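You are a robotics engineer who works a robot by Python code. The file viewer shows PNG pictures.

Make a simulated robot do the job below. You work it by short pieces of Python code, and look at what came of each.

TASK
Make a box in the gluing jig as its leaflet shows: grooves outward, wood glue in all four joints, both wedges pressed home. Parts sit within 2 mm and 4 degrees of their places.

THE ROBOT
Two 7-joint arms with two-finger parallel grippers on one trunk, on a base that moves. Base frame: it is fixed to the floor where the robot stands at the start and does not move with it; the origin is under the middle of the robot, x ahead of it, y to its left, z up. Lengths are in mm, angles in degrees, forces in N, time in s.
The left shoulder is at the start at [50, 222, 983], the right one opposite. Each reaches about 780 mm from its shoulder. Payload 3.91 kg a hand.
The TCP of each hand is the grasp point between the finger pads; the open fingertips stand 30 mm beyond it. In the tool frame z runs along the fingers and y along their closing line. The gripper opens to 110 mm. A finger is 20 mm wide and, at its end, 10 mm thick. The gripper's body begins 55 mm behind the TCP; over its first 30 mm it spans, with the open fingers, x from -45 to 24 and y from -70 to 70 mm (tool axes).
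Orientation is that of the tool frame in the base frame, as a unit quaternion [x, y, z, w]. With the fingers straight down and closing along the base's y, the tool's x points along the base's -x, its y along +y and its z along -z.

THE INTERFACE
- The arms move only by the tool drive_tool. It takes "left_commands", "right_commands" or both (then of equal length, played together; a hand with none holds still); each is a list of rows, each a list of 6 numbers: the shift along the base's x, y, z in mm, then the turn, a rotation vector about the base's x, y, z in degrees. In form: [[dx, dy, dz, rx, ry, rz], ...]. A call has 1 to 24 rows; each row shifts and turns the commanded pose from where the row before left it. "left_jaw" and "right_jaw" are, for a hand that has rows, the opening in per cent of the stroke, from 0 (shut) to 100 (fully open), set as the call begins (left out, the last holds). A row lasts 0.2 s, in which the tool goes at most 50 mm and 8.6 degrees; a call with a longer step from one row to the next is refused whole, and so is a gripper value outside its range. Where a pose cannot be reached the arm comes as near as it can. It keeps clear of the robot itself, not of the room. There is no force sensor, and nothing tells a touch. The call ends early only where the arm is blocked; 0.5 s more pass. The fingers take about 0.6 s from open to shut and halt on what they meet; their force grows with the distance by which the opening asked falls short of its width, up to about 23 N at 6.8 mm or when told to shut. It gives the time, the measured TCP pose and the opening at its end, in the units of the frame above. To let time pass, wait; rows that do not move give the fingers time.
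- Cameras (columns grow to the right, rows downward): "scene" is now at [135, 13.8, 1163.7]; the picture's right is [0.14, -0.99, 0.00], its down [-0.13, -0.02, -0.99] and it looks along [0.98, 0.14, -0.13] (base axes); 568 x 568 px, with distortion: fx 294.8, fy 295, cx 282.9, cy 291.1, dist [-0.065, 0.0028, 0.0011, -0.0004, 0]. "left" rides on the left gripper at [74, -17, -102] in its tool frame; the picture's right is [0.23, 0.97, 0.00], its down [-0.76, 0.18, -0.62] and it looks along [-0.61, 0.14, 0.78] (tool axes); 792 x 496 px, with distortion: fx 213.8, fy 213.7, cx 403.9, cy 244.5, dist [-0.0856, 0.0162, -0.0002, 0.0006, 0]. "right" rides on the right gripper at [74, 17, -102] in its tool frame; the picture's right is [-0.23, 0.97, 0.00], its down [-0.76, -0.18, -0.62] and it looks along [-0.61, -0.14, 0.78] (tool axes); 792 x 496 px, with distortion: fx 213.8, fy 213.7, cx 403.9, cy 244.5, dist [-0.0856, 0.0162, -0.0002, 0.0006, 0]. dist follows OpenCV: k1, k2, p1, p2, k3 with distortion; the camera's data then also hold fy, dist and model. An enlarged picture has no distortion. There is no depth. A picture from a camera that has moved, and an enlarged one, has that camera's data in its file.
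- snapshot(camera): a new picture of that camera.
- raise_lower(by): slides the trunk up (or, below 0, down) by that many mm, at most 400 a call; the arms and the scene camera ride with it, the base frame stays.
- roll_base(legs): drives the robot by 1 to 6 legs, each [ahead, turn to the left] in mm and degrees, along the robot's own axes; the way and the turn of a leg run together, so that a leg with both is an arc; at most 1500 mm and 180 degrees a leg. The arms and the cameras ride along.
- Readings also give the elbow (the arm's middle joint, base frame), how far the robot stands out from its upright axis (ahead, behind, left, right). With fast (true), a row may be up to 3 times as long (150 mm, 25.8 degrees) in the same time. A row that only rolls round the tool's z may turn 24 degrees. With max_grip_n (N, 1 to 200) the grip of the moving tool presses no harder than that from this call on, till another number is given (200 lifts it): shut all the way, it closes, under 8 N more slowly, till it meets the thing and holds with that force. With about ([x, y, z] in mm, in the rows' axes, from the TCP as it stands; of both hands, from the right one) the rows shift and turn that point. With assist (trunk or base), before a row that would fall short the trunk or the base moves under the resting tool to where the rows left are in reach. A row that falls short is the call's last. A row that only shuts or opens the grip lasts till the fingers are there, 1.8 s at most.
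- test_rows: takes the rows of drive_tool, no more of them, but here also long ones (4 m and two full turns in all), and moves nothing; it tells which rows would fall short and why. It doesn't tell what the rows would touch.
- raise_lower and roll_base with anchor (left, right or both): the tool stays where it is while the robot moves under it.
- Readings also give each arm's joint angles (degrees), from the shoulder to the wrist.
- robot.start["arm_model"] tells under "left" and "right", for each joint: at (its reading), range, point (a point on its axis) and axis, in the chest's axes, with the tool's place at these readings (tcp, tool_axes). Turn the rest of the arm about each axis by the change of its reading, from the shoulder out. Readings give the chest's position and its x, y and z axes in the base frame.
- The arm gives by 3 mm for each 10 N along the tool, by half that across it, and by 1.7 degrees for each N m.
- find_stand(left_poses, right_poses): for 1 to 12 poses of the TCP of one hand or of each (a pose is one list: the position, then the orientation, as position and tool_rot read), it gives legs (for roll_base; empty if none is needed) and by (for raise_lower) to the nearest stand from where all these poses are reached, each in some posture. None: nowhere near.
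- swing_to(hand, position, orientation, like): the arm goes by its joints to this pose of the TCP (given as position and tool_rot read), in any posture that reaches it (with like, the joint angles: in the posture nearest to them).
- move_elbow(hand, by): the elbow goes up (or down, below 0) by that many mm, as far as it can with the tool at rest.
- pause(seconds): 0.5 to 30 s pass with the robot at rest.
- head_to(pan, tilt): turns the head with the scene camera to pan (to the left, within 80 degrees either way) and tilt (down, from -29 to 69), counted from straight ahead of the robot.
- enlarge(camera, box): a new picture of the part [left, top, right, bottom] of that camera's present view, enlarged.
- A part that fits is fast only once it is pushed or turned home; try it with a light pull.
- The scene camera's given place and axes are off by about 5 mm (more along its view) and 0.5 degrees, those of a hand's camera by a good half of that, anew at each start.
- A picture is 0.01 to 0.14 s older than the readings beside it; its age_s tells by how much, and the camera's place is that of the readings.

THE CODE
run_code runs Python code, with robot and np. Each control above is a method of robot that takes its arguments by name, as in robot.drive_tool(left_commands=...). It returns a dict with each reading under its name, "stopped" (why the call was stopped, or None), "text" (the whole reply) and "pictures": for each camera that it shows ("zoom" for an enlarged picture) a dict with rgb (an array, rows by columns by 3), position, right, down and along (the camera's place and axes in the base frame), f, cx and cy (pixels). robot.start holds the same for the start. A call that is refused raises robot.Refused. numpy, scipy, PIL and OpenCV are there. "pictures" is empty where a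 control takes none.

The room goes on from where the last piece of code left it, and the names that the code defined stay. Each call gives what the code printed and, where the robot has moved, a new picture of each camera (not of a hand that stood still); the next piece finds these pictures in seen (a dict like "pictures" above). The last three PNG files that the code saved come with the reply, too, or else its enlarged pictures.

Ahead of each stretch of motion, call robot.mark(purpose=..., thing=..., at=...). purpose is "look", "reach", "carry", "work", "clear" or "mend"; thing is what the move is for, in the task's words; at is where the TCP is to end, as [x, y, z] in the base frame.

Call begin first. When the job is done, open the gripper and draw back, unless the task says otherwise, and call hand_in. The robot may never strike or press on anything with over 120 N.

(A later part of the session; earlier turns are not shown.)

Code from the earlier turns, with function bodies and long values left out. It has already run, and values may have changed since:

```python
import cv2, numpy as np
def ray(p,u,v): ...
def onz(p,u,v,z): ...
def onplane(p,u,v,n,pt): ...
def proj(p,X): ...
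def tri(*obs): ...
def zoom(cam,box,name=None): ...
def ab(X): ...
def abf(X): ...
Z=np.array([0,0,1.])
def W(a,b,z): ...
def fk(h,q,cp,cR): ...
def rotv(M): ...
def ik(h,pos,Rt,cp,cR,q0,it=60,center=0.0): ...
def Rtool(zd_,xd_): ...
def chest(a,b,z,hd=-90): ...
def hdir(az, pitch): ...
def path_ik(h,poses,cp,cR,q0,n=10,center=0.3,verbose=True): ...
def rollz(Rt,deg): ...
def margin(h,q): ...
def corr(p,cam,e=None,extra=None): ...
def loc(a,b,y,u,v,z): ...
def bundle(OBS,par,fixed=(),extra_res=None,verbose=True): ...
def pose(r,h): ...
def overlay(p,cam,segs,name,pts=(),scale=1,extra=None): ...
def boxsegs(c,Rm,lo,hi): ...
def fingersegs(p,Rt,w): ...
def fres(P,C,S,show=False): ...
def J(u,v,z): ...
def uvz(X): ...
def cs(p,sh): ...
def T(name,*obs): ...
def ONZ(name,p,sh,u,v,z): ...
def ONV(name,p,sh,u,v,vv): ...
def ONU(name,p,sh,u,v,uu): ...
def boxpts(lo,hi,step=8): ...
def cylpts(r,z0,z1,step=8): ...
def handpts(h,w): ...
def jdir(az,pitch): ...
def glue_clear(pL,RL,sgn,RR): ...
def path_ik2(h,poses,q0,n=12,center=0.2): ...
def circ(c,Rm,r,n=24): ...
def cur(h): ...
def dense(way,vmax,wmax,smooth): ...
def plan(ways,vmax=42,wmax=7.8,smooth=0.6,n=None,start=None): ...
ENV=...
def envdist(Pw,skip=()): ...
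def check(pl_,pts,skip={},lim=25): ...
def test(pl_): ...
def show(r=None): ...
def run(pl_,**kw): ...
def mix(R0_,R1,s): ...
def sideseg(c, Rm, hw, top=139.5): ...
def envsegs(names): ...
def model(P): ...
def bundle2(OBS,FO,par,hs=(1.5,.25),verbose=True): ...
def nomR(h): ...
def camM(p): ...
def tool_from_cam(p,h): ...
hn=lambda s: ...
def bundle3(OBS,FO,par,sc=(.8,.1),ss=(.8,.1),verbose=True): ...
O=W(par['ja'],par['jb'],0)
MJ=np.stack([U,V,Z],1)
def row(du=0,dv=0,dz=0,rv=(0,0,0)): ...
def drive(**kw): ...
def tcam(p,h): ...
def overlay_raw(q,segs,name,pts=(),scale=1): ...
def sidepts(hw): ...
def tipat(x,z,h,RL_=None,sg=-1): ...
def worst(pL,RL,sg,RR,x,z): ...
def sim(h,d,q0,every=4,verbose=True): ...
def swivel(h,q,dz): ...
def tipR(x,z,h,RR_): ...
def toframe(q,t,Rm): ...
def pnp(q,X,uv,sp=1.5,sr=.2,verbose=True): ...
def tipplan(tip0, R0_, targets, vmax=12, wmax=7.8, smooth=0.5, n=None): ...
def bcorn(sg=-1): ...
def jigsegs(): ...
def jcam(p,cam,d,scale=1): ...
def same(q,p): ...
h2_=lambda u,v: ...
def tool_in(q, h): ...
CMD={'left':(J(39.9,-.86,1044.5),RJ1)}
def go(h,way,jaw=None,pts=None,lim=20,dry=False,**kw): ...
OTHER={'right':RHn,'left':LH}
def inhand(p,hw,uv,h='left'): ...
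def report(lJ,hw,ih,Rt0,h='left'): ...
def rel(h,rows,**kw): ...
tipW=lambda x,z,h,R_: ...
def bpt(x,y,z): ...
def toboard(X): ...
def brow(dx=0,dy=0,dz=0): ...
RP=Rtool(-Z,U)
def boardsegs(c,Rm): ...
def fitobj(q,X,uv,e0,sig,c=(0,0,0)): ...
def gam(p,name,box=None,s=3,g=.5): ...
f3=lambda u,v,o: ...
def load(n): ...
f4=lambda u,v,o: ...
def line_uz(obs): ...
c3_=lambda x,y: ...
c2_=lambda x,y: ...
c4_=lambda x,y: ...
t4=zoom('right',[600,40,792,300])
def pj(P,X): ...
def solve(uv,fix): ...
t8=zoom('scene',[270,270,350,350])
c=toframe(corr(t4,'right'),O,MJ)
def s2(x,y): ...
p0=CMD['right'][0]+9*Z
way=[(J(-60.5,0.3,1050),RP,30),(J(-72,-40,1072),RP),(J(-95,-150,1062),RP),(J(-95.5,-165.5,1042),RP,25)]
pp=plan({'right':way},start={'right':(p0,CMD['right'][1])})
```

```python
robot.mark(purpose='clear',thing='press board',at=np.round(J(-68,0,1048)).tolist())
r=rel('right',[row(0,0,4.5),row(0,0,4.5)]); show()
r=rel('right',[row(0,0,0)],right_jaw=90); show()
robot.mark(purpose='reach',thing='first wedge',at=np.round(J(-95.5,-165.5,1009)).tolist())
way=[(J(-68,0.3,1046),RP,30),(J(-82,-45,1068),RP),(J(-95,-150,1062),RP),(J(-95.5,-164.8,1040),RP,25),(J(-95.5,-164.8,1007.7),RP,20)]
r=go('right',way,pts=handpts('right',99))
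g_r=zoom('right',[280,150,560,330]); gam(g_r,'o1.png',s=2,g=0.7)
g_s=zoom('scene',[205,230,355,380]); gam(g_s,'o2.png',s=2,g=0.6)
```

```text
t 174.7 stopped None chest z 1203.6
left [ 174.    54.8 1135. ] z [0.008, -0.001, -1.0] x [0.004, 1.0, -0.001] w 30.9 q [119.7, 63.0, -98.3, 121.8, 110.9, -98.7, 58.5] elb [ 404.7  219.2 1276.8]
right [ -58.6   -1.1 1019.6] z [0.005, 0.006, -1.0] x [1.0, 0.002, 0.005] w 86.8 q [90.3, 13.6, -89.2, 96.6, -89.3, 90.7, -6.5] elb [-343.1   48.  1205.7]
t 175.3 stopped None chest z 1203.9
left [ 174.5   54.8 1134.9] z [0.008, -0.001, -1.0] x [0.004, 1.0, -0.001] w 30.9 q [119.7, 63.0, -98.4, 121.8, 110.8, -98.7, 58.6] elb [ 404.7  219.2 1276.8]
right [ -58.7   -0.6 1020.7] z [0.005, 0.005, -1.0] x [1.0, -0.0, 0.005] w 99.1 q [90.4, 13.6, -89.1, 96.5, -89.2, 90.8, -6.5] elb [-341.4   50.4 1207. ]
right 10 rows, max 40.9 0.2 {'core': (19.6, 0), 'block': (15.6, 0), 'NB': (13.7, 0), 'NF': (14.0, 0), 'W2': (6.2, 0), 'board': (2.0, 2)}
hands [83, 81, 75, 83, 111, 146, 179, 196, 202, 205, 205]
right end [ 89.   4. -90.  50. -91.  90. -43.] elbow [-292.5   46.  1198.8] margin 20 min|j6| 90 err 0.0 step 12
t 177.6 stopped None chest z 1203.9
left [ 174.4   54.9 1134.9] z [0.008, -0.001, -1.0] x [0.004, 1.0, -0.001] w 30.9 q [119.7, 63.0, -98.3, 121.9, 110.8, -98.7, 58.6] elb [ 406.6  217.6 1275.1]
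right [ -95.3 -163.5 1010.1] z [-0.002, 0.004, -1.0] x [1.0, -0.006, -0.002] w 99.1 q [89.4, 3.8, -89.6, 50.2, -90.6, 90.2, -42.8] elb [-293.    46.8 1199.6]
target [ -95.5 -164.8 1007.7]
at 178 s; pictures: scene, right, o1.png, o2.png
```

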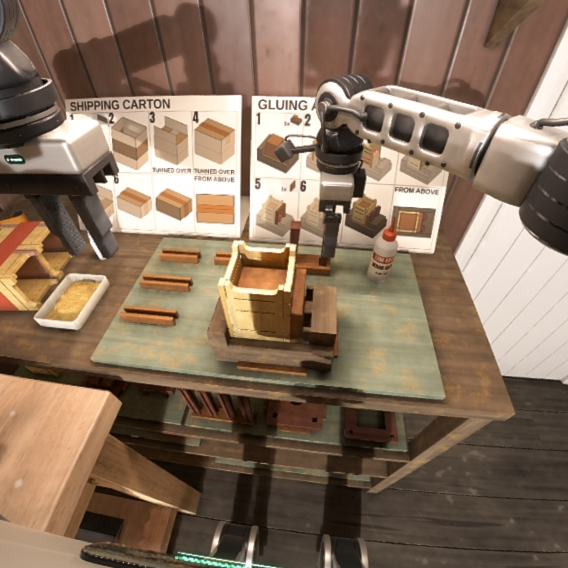

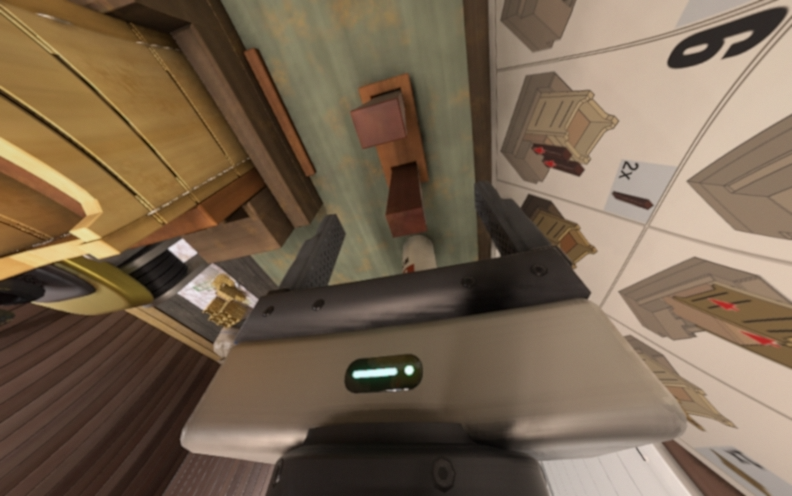

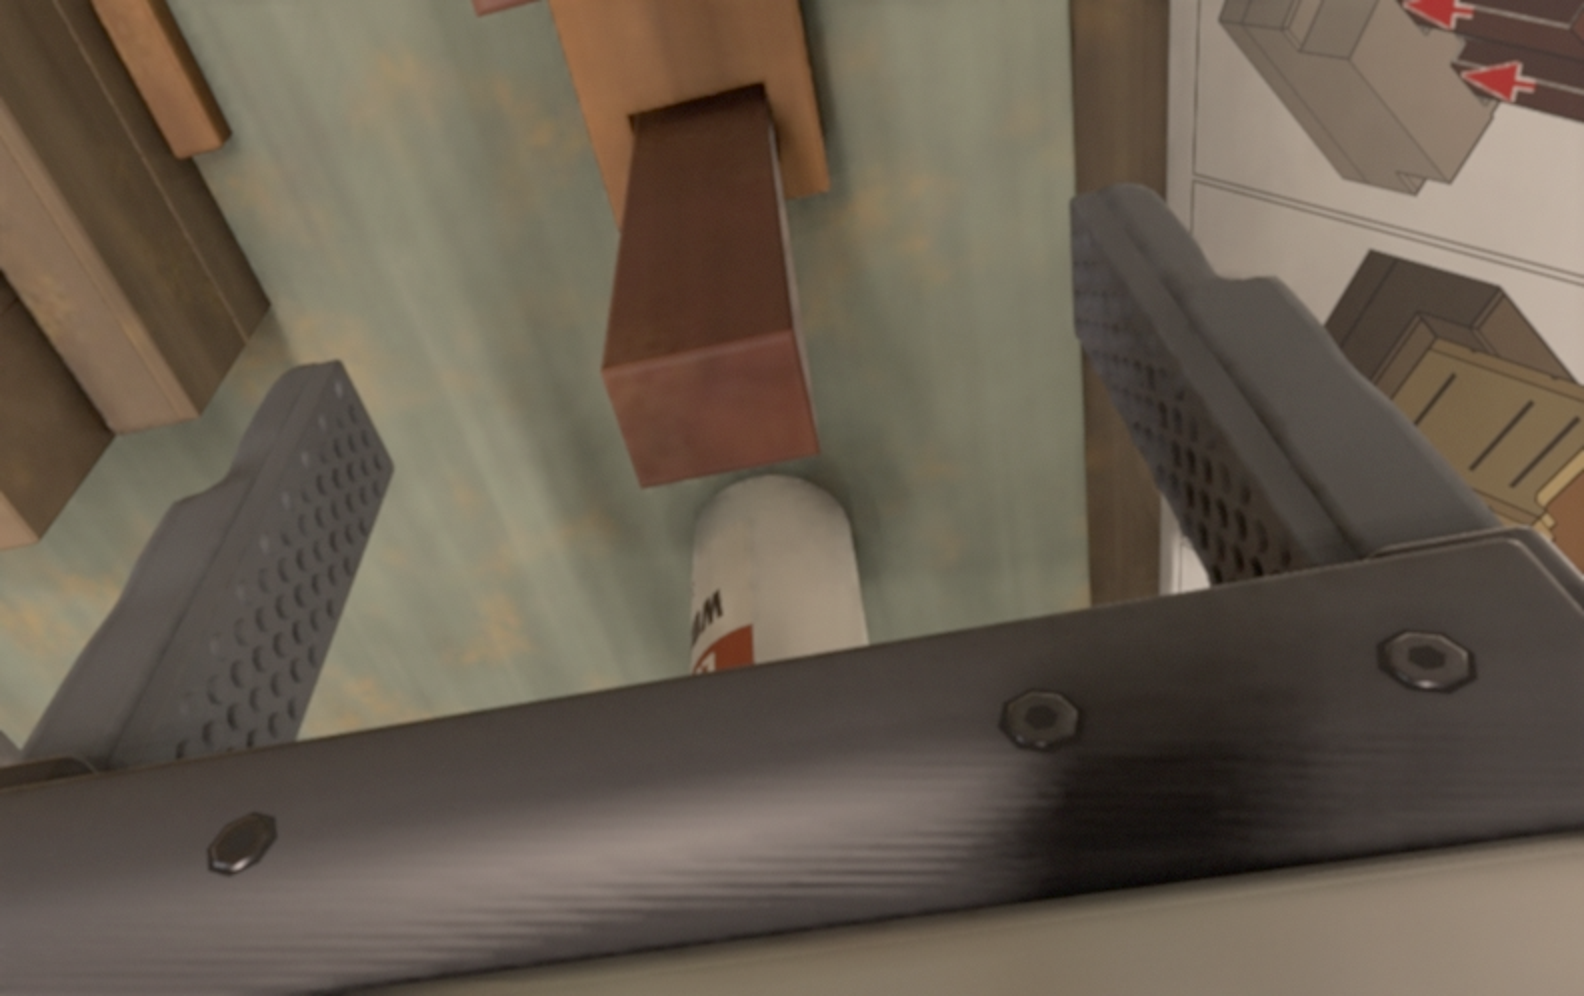

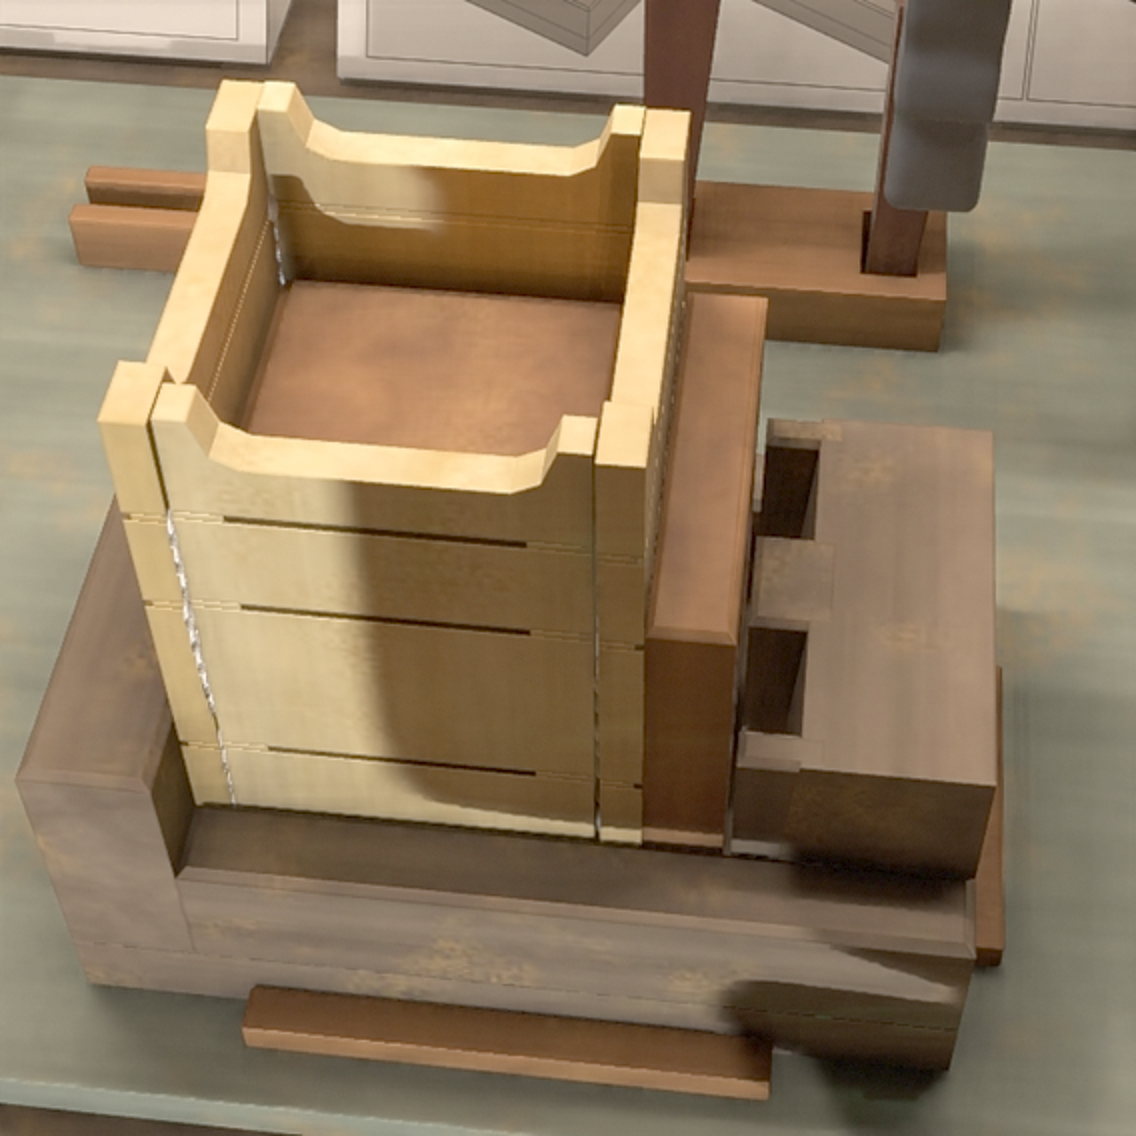

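```python
SJ=jcam(g_s,'scene',{'wOF':(18,777),'kOF':(994,785),'kOB':(994,432),'W1OF':(99,421),'W2OF':(646,466),'W1OB':(222,81)},2)
# board: front and back top corners, known length
for vf in (43.2,43.8,44.4):
    a=onplane(SJ,*s2(735,645),[0,1,0],[0,vf,0]); b=onplane(SJ,*s2(767,298),[0,0,1],[0,0,a[2]+1.7]); print(vf,np.round(a,1),np.round(b,1))
print('groove2',np.round(onplane(SJ,*s2(640,647),[0,1,0],[0,44.5,0]),1))
print('slot front',[np.round(onplane(SJ,*s2(*p),[0,0,1],[0,0,970.5]),1).tolist() for p in [(749,628),(807,631),(803,734),(746,731)]])
print('slot back',[np.round(onplane(SJ,*s2(*p),[0,0,1],[0,0,970.5]),1).tolist() for p in [(767,445),(819,448),(815,539),(761,536)]])
T=tcam(g_r,'right')
pts=[(603,371),(793,331),(820,454),(642,488)]
for zt in (11,12,13):
    X=np.array([onplane(T,*s2(*p),[0,0,1],[0,0,zt]) for p in pts]); print(zt,np.round(X[:,:2],1).tolist())
print('foot',[np.round(onplane(T,*s2(*p),[0,0,1],[0,0,95]),1).tolist() for p in [(636,128),(765,99)]])
print('tips',[np.round(onplane(T,*s2(*p),[0,0,1],[0,0,30]),1).tolist() for p in [(340,361),(394,468),(1072,202),(1078,335)]])
gb=zoom('right',[130,130,330,290]); gam(gb,'o1.png',s=2,g=0.6)
```

```text
pnp [-0.18  0.12  0.36  0.01  0.03  0.06] res 1.1
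43.2 [ -60.7   43.2 1004.9] [ -60.7  -42.7 1006.6]
43.8 [ -60.7   43.8 1005.6] [ -60.7  -41.9 1007.3]
44.4 [ -60.7   44.4 1006.4] [ -60.7  -41.1 1008.1]
groove2 [ -44.2   44.5 1003.6]
slot front [[-62.5, 12.5, 970.5], [-73.7, 12.0, 970.5], [-74.2, 36.4, 970.5], [-63.6, 36.9, 970.5]]
slot back [[-62.9, -36.2, 970.5], [-73.7, -36.5, 970.5], [-74.1, -11.6, 970.5], [-63.3, -11.2, 970.5]]
11 [[10.0, -10.4], [10.1, 13.1], [-8.3, 13.3], [-8.3, -10.5]]
12 [[9.5, -10.7], [9.5, 13.1], [-9.0, 13.3], [-9.0, -10.7]]
13 [[8.9, -10.9], [9.0, 13.0], [-9.7, 13.2], [-9.7, -10.9]]
foot [[10.5, -10.0, 95.0], [10.2, 13.7, 95.0]]
tips [[9.6, -50.5, 30.0], [-9.5, -50.4, 30.0], [9.6, 50.5, 30.0], [-10.2, 50.7, 30.0]]
at 178 s; pictures: o1.png
```

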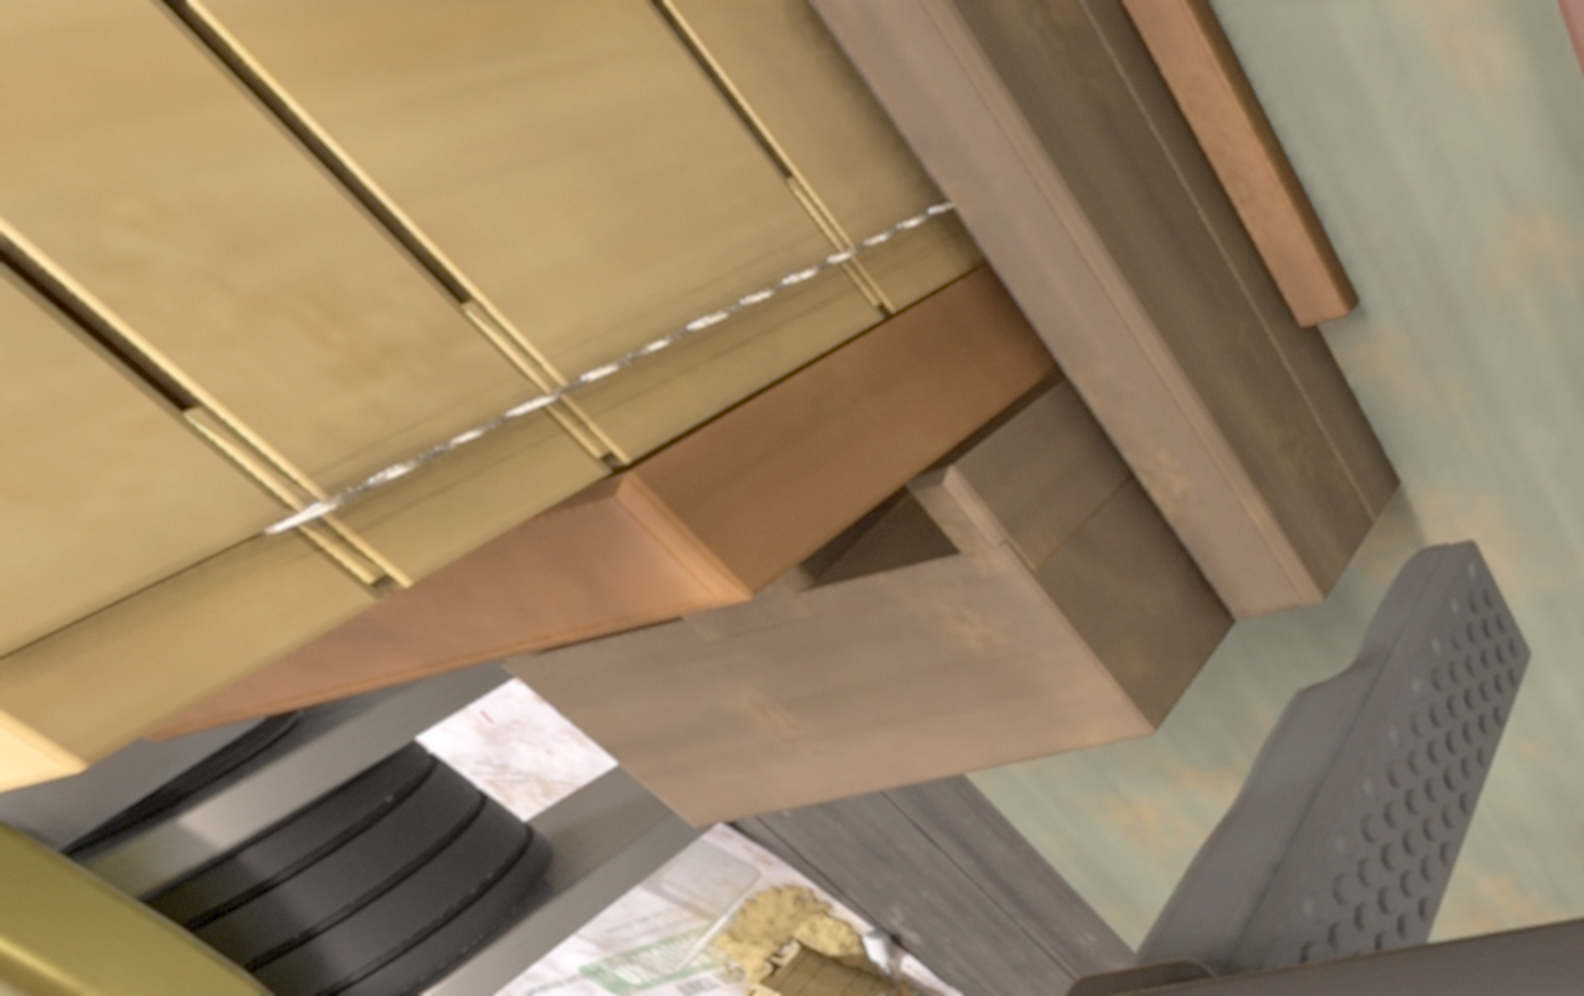

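```python
r=rel('right',[row(-1.2,-1.2,-0.8),row(0,0,0)],right_jaw=0); show()
WP=boxpts((-8,-12,11.5),(11,12,116))
robot.mark(purpose='carry',thing='first wedge',at=np.round(J(-72,24.4,1040)).tolist())
u0,v0,z0=uvz(CMD['right'][0])
for k in('wedge2',): ENV.pop(k,None)
way=[(J(u0,v0,1045),RP,25),(J(-95,-140,1095),RP),(J(-88,-60,1112),RP),(J(-82,10,1110),RP),(J(-74,24.8,1100),RP,20)]
if 20<r['right_gripper_width']<26:
    r=go('right',way,pts=np.vstack([handpts('right',24),WP]))
g_r=zoom('right',[300,120,520,300]); gam(g_r,'o1.png',s=2,g=0.7)
g_s=zoom('scene',[205,230,355,380]); gam(g_s,'o2.png',s=2,g=0.6)
g_t=zoom('scene',[275,270,345,340]); gam(g_t,'o3.png',s=2,g=0.5)
```

```text
t 178.5 stopped None chest z 1203.8
left [ 174.5   55.  1134.8] z [0.008, -0.001, -1.0] x [0.004, 1.0, -0.001] w 30.9 q [119.7, 63.0, -98.3, 121.9, 110.8, -98.7, 58.6] elb [ 408.5  218.  1275.6]
right [ -96.  -164.9 1010.8] z [-0.002, 0.002, -1.0] x [1.0, -0.004, -0.002] w 23.1 q [89.4, 3.6, -89.6, 49.6, -90.6, 90.2, -43.2] elb [-290.4   45.4 1202.3]
right 10 rows, max 41.4 0.0 {'mat': (0.0, 0), 'table': (10.9, 0), 'whold': (0.0, 0), 'board': (2.0, 10), 'block': (11.4, 10), 'W2': (18.2, 10)}
hands [207, 207, 203, 195, 175, 143, 110, 83, 70, 66, 65]
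right end [ 98.  16. -82. 102. -80.  98.  -2.] elbow [-357.4   55.9 1246. ] margin 15 min|j6| 90 err 0.0 step 11
t 180.9 stopped None chest z 1203.9
left [ 174.4   54.9 1134.8] z [0.008, -0.001, -1.0] x [0.004, 1.0, -0.001] w 30.9 q [119.7, 63.0, -98.4, 121.9, 110.8, -98.7, 58.6] elb [ 408.5  218.  1275.6]
right [ -73.6   23.1 1103.6] z [-0.002, 0.002, -1.0] x [1.0, -0.006, -0.002] w 23.1 q [99.1, 16.1, -82.8, 101.3, -79.3, 97.8, -2.6] elb [-358.2   55.9 1250.5]
target [ -74.    24.8 1100. ]
at 181 s; pictures: scene, right, o1.png, o2.png, o3.png
```

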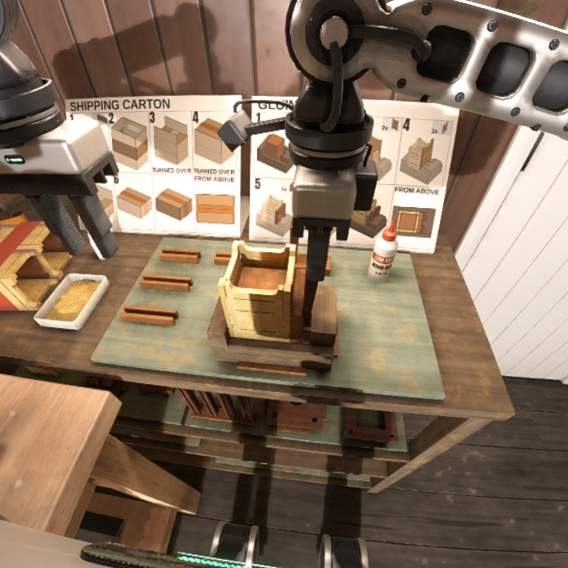

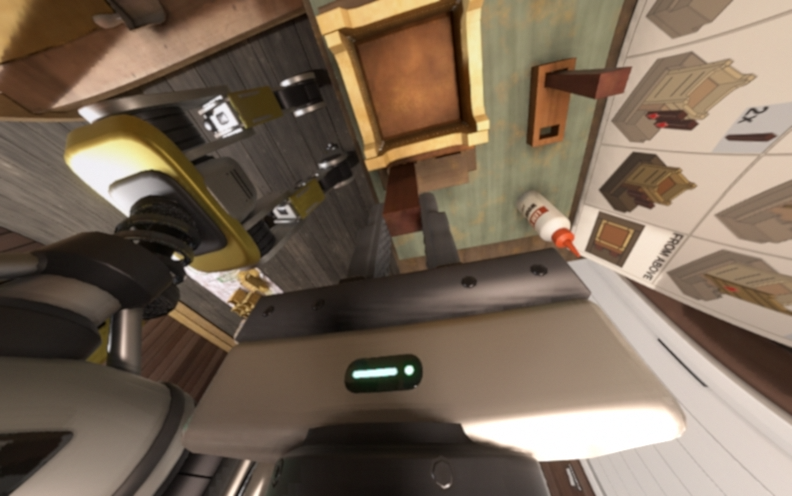

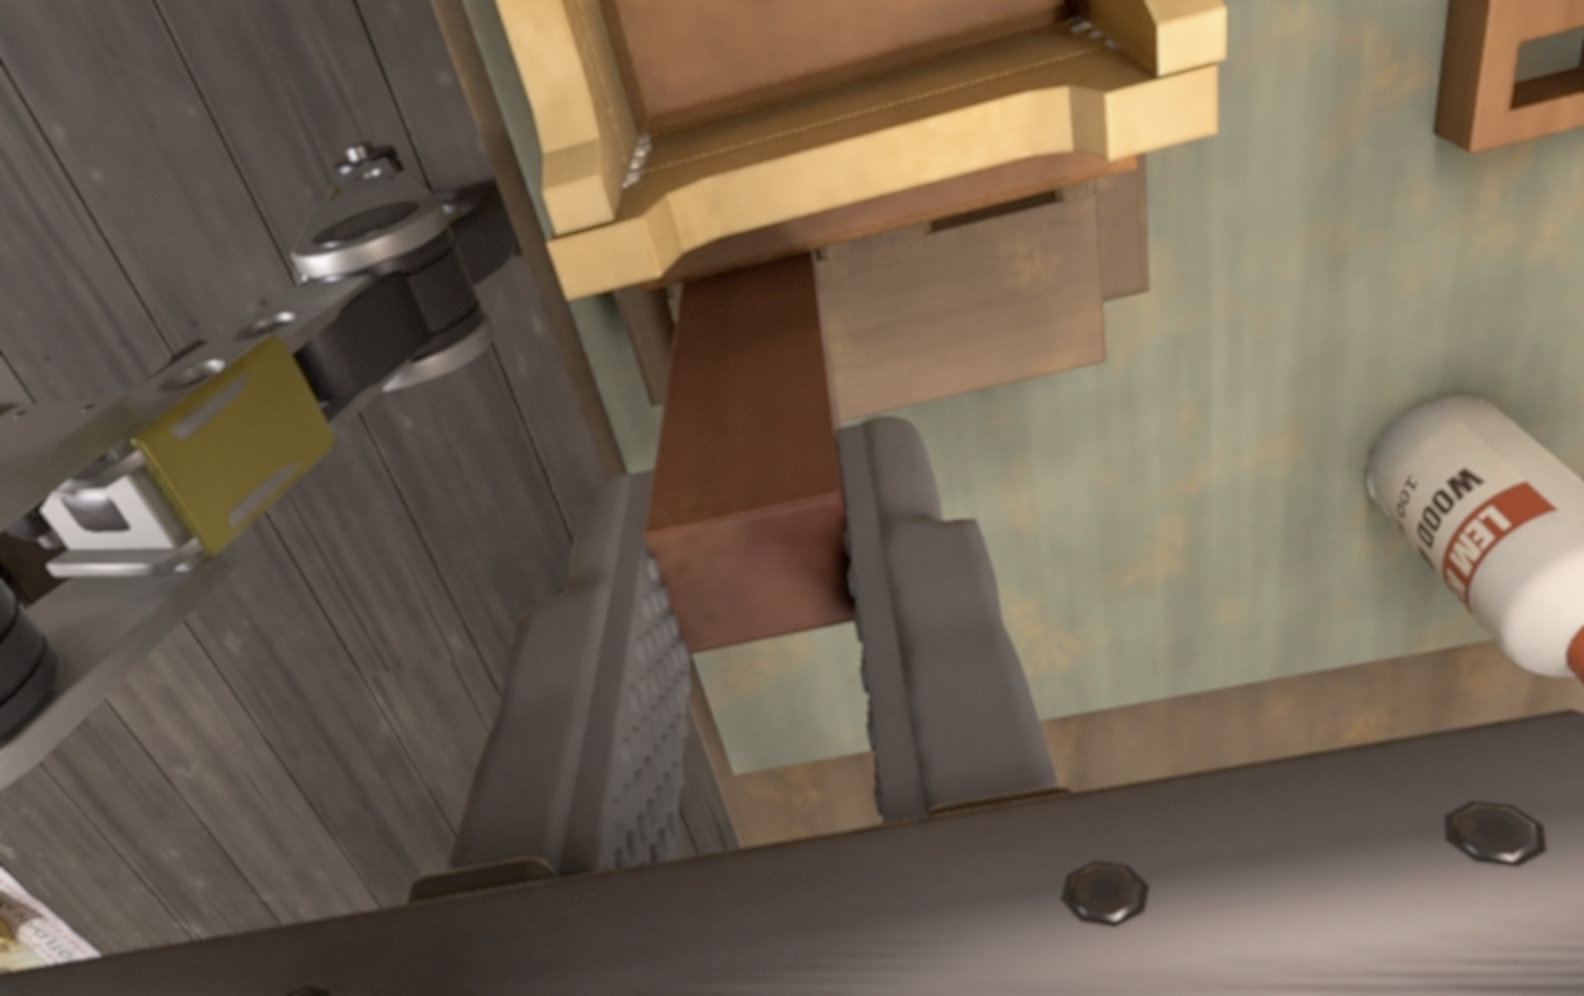

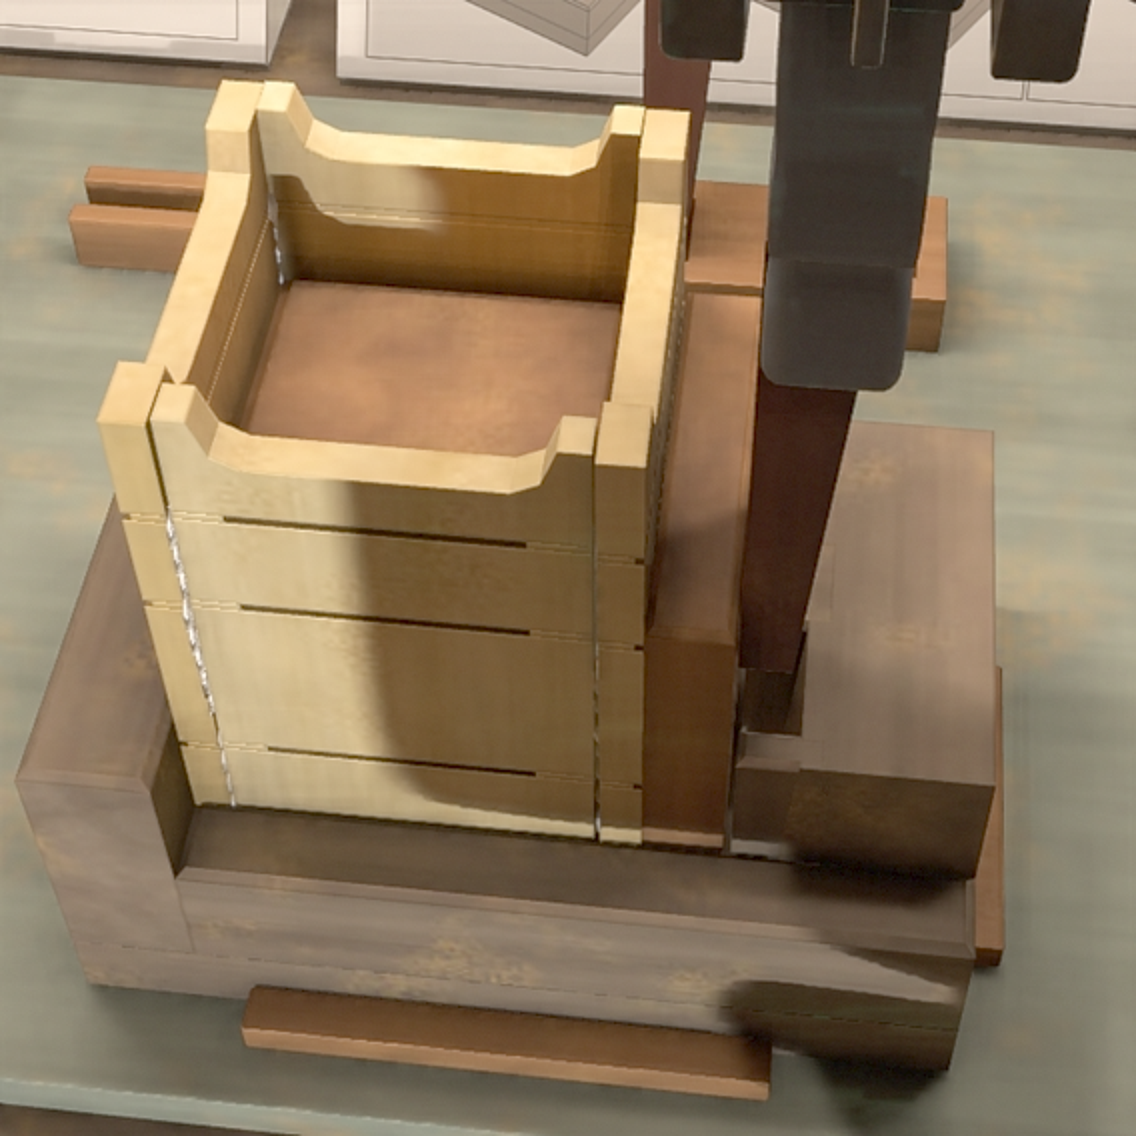

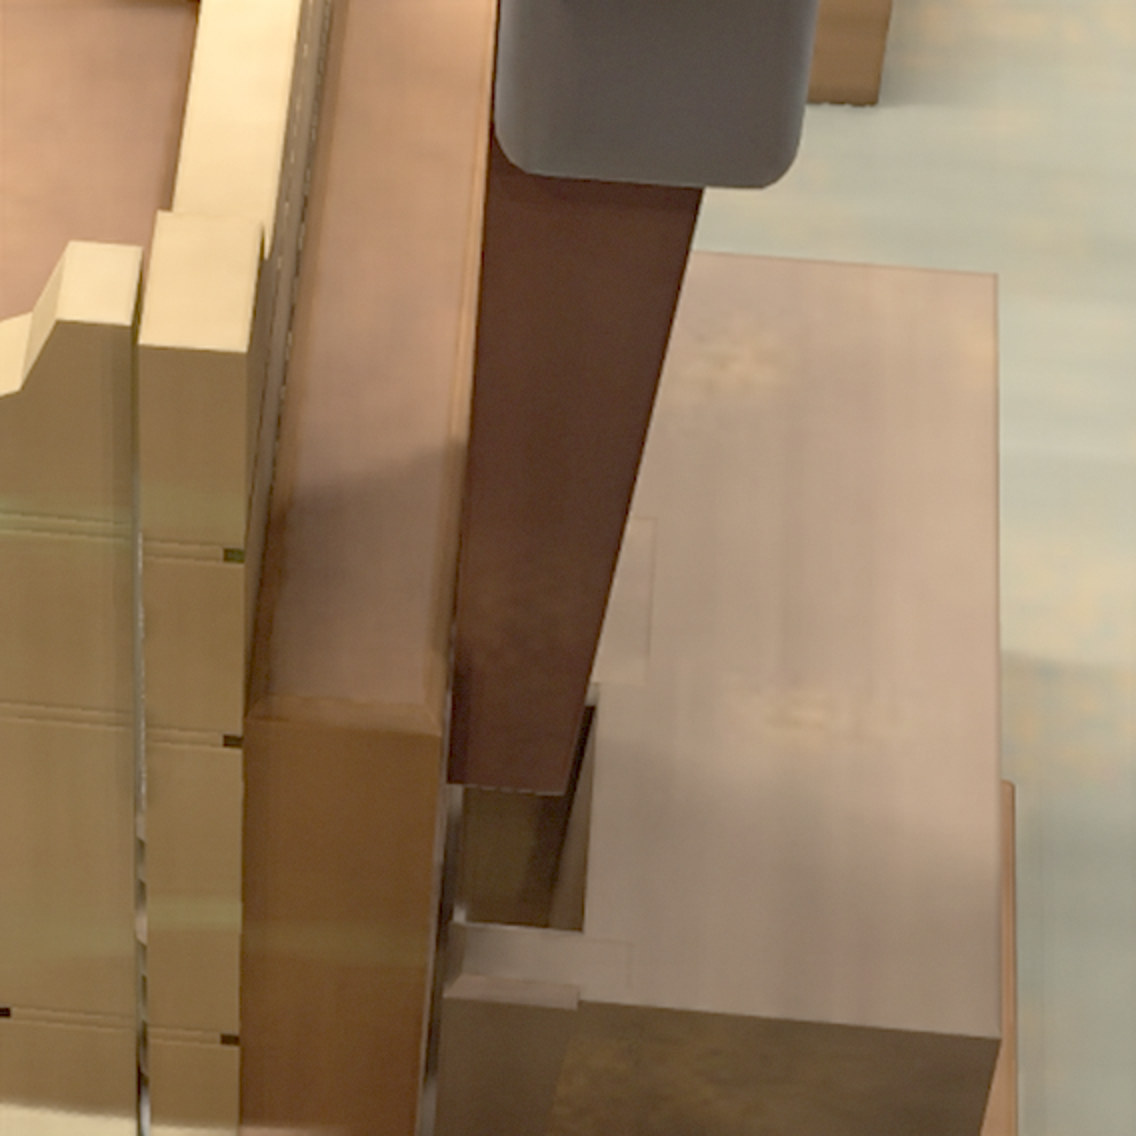

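```python
SJ=jcam(g_s,'scene',{'wOF':(18,777),'kOF':(994,785),'kOB':(994,432),'W1OF':(99,421),'W2OF':(646,466),'W1OB':(222,81)},2)
RJ=jcam(g_r,'right',{'W2OF':(568,301),'W2IF':(548,241),'W2OB':(1217,133),'W2IB':(1217,66),'kOB':(1106,361)},2)
tp,tR=tool_in(RJ,'right'); print('tcp',np.round(tp,2),np.round(tR,4))
T=tcam(g_r,'right')
for zt in (12,13):
    X=np.array([onplane(T,*s2(*p),[0,0,1],[0,0,zt]) for p in [(647,533),(841,491),(855,620),(692,653)]]); print(zt,np.round(X[:,:2],1).tolist())
print('low edge in tool',[np.round(onplane(T,*s2(*p),[1,0,0],[11.4,0,0]),1).tolist() for p in [(684,283),(811,253)]])
print('low edge in jig',[np.round(onplane(RJ,*s2(*p),[1,0,0],[-61.5,0,0]),1).tolist() for p in [(684,283),(811,253)]])
print('slot corners',[np.round(onplane(RJ,*s2(*p),[0,0,1],[0,0,971.5]),1).tolist() for p in [(819,262),(931,234),(1058,202)]])
for vf in(35,36,37):
  print(vf,'tip',[np.round(onplane(SJ,*s2(*p),[0,1,0],[0,vf,0]),1).tolist() for p in [(740,668),(795,673),(759,385),(857,391)]])
```

```text
pnp [-0.15  0.18  0.38  0.01  0.03  0.06] res 1.1
pnp [ 1.97 -1.37 -0.18 -0.01  0.   -0.12] res 1.6
tcp [ -72.89   23.04 1102.32] [[ 1.   -0.01 -0.  ]
 [-0.01 -1.    0.  ]
 [-0.   -0.   -1.  ]]
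12 [[10.7, -12.1], [10.9, 11.9], [-7.7, 10.2], [-8.0, -11.6]]
13 [[10.1, -12.3], [10.3, 11.8], [-8.4, 10.1], [-8.7, -11.8]]
low edge in tool [[11.4, -11.8, 99.1], [11.4, 11.6, 98.8]]
low edge in jig [[-61.5, 35.1, 1003.9], [-61.5, 11.7, 1004.7]]
slot corners [[-74.1, 11.6, 971.5], [-74.1, -11.6, 971.5], [-73.9, -37.2, 971.5]]
35 tip [[-61.6, 35.0, 987.4], [-71.7, 35.0, 987.4], [-61.7, 35.0, 1061.6], [-77.0, 35.0, 1062.0]]
36 tip [[-61.7, 36.0, 988.7], [-71.7, 36.0, 988.7], [-61.7, 36.0, 1062.7], [-77.0, 36.0, 1063.0]]
37 tip [[-61.7, 37.0, 990.1], [-71.6, 37.0, 990.0], [-61.7, 37.0, 1063.7], [-76.9, 37.0, 1064.1]]
at 181 s; pictures: none, as the robot has not moved
```

```python
r=rel('right',[row(0.6,1.0,-7),row(0,0,-12),row(0.2,0,-15),row(0,0,-15),row(0,0,-10),row(0,0,-6),row(0,0,-5),row(0,0,-3),row(0,0,0)]); show()
print(np.round(uvz(CMD['right'][0]),1))
g_r=zoom('right',[270,110,560,320]); gam(g_r,'o1.png',s=2,g=0.7)
g_s=zoom('scene',[205,230,355,380]); gam(g_s,'o2.png',s=2,g=0.6)
g_t=zoom('scene',[275,270,345,340]); gam(g_t,'o3.png',s=2,g=0.5)
```

```text
t 182.8 stopped None chest z 1204.1
left [ 174.5   57.2 1136. ] z [0.007, -0.002, -1.0] x [0.004, 1.0, -0.002] w 30.9 q [119.6, 63.1, -98.4, 121.9, 110.7, -98.6, 58.6] elb [ 408.5  218.  1275.6]
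right [ -72.1   23.7 1038.8] z [0.004, -0.0, -1.0] x [1.0, -0.0, 0.004] w 23.1 q [92.6, 16.8, -88.0, 104.0, -86.9, 91.9, -2.0] elb [-360.1   53.2 1218.6]
[ -73.2   25.8 1027. ]
at 183 s; pictures: scene, right, o1.png, o2.png, o3.png
```

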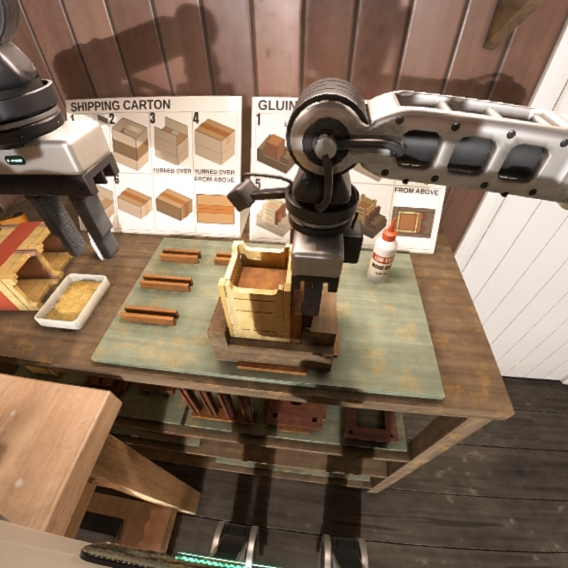

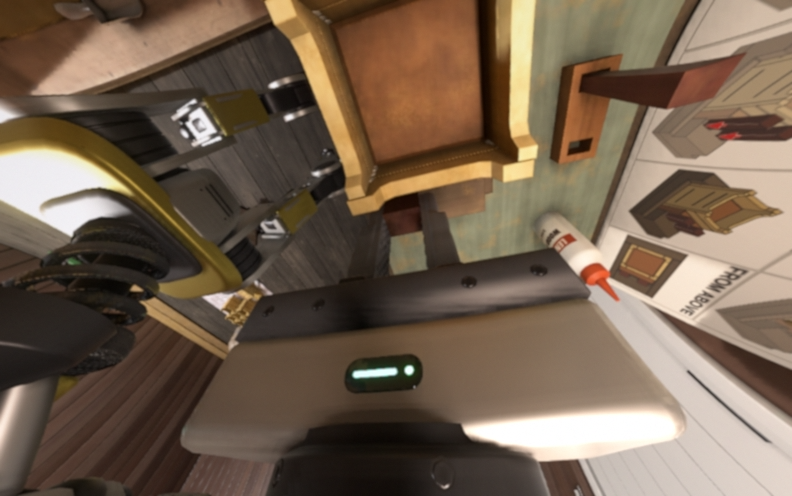

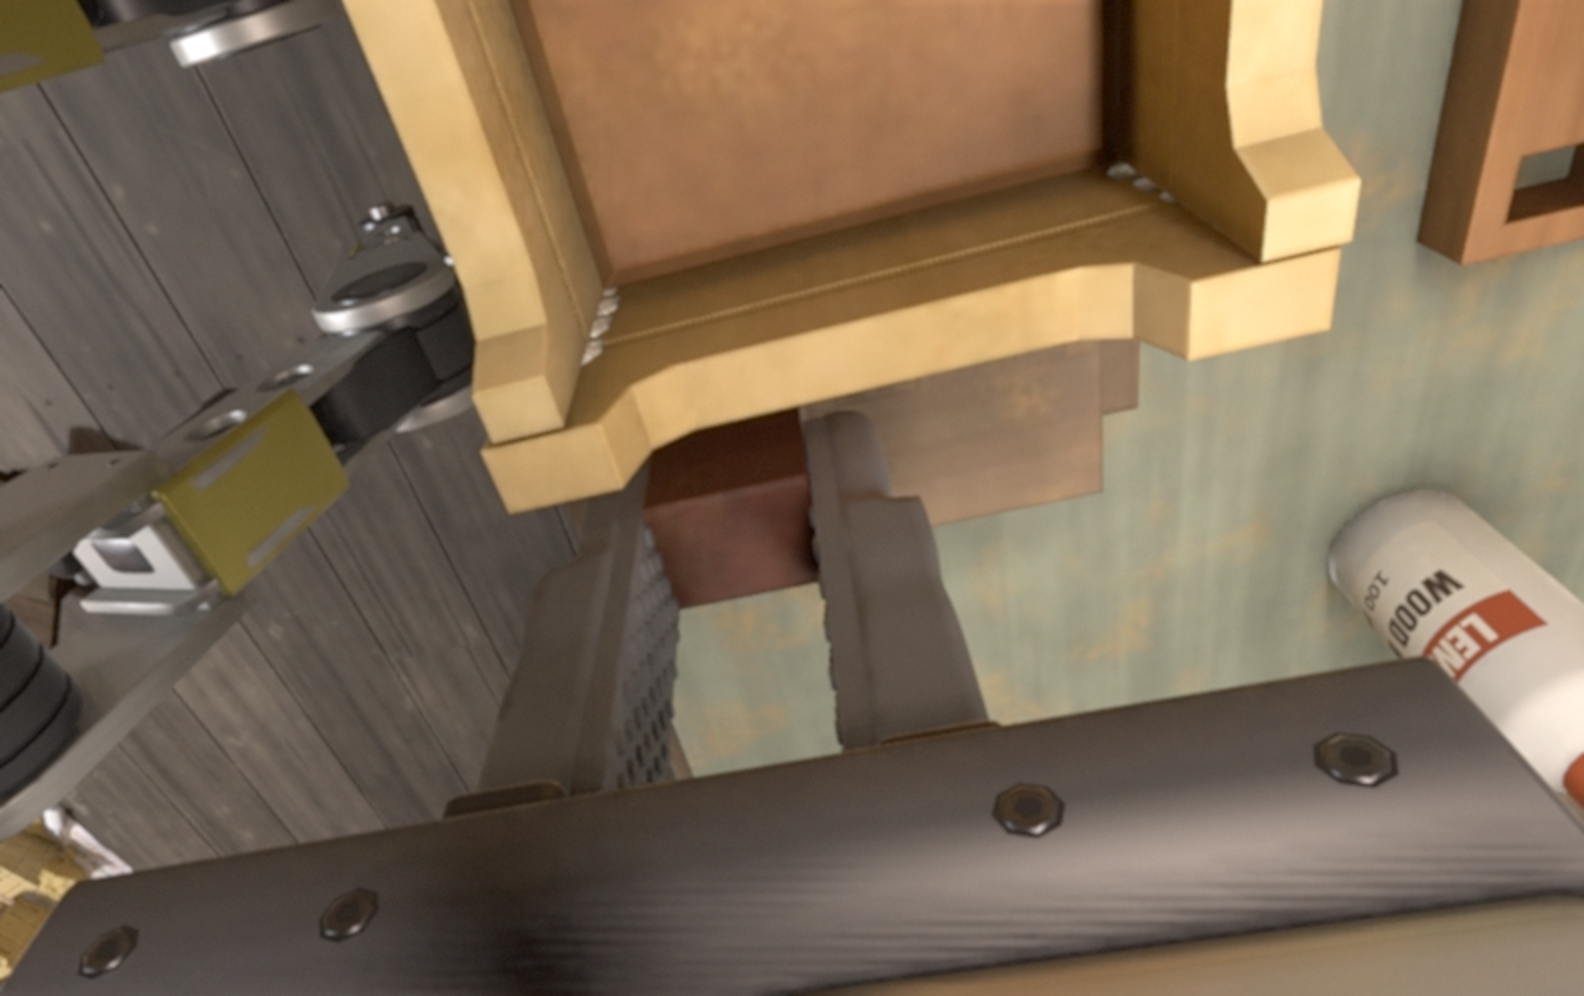

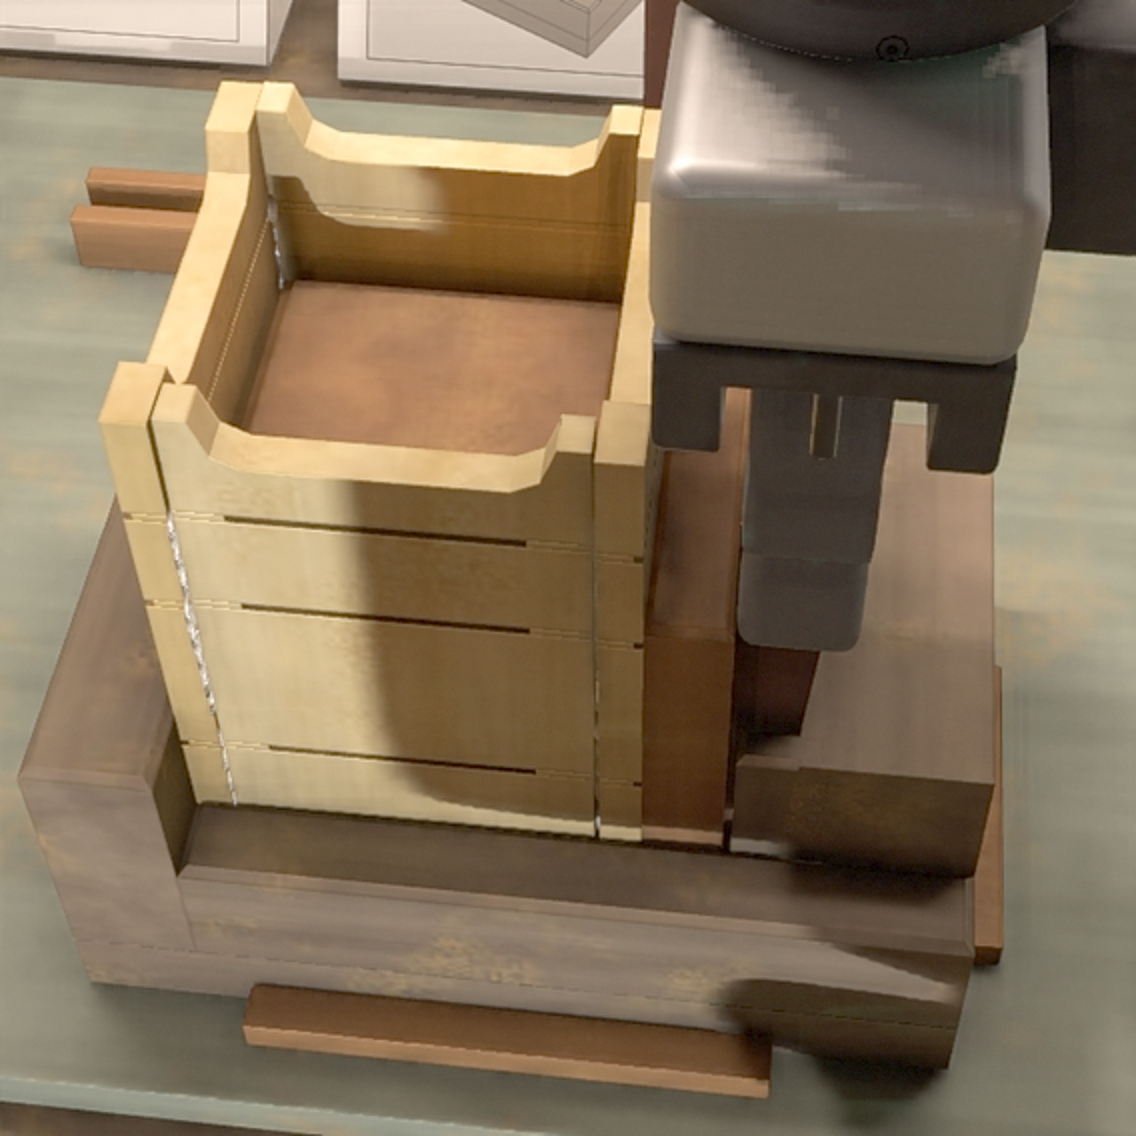

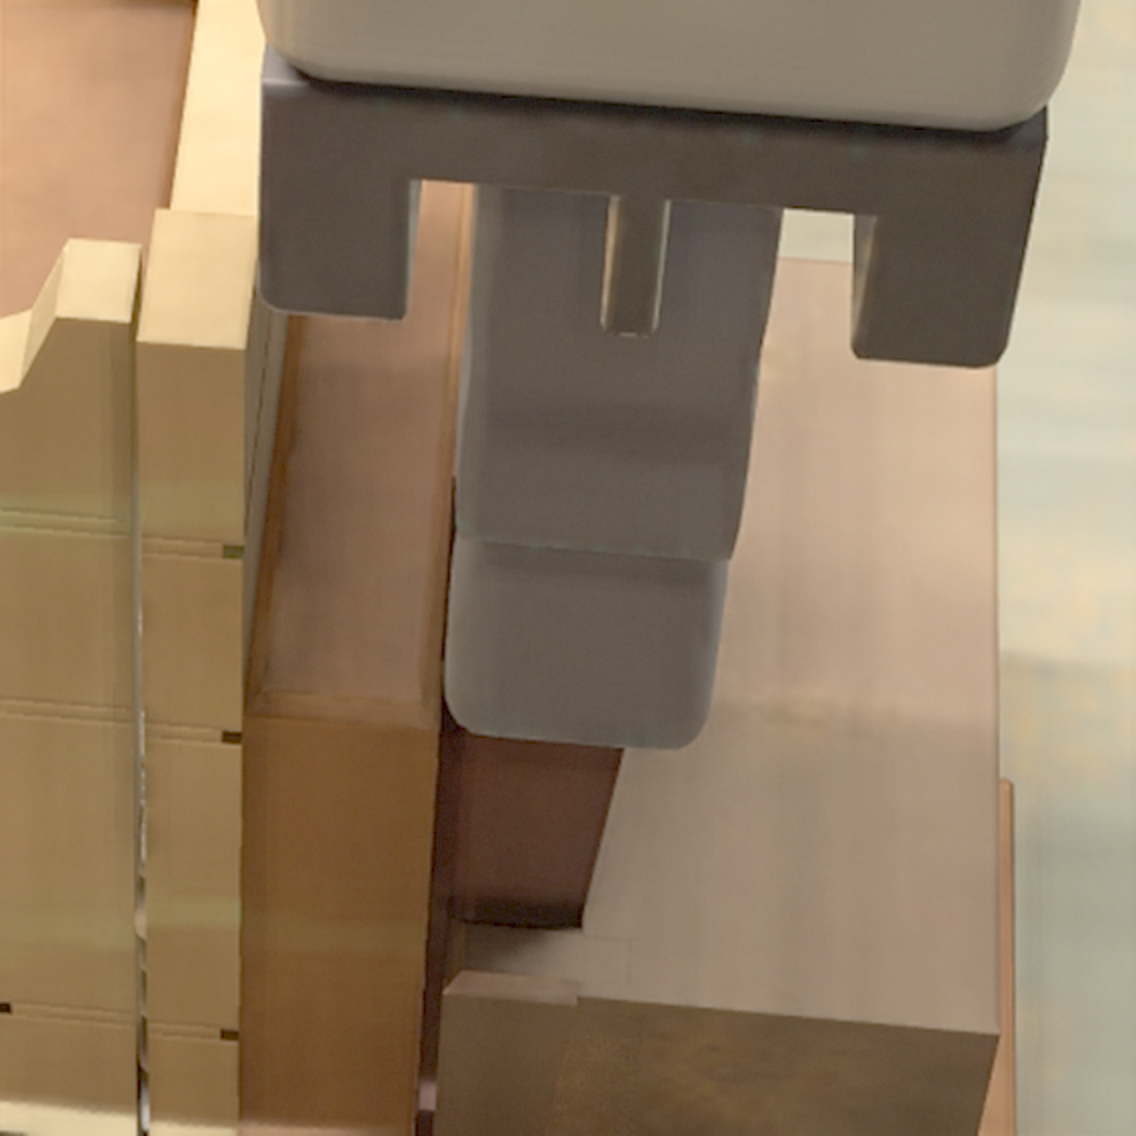

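```python
RJ=jcam(g_r,'right',{'W2OF':(509,514),'W2IF':(482,449),'W2OB':(1331,329),'W2IB':(1340,251),'kOB':(1102,491)},2)
tp,tR=tool_in(RJ,'right'); print('tcp',np.round(tp,2))
T=tcam(g_r,'right')
for zt in (11,12,13):
    X=np.array([onplane(T,*s2(*p),[0,0,1],[0,0,zt]) for p in [(645,510),(807,475),(820,581),(680,608)]]); print(zt,np.round(X[:,:2],1).tolist())
print('top edge on u=-60.5',[np.round(onplane(RJ,*s2(*p),[1,0,0],[-60.7,0,0]),1).tolist() for p in [(645,510),(807,475)]])
g_l=zoom('left',[120,90,280,190]); gam(g_l,'o1.png',s=2,g=0.5)
```

```text
pnp [ 1.27  0.57 -0.42 -0.03  0.01 -0.08] res 1.3
tcp [ -72.39   23.65 1037.91]
11 [[10.9, -11.8], [11.1, 11.8], [-7.1, 10.4], [-7.1, -11.6]]
12 [[10.3, -12.1], [10.5, 11.8], [-7.8, 10.3], [-7.8, -11.8]]
13 [[9.8, -12.3], [10.0, 11.7], [-8.5, 10.3], [-8.5, -12.1]]
top edge on u=-60.5 [[-60.7, 35.0, 1028.2], [-60.7, 11.7, 1028.2]]
at 183 s; pictures: o1.png
```

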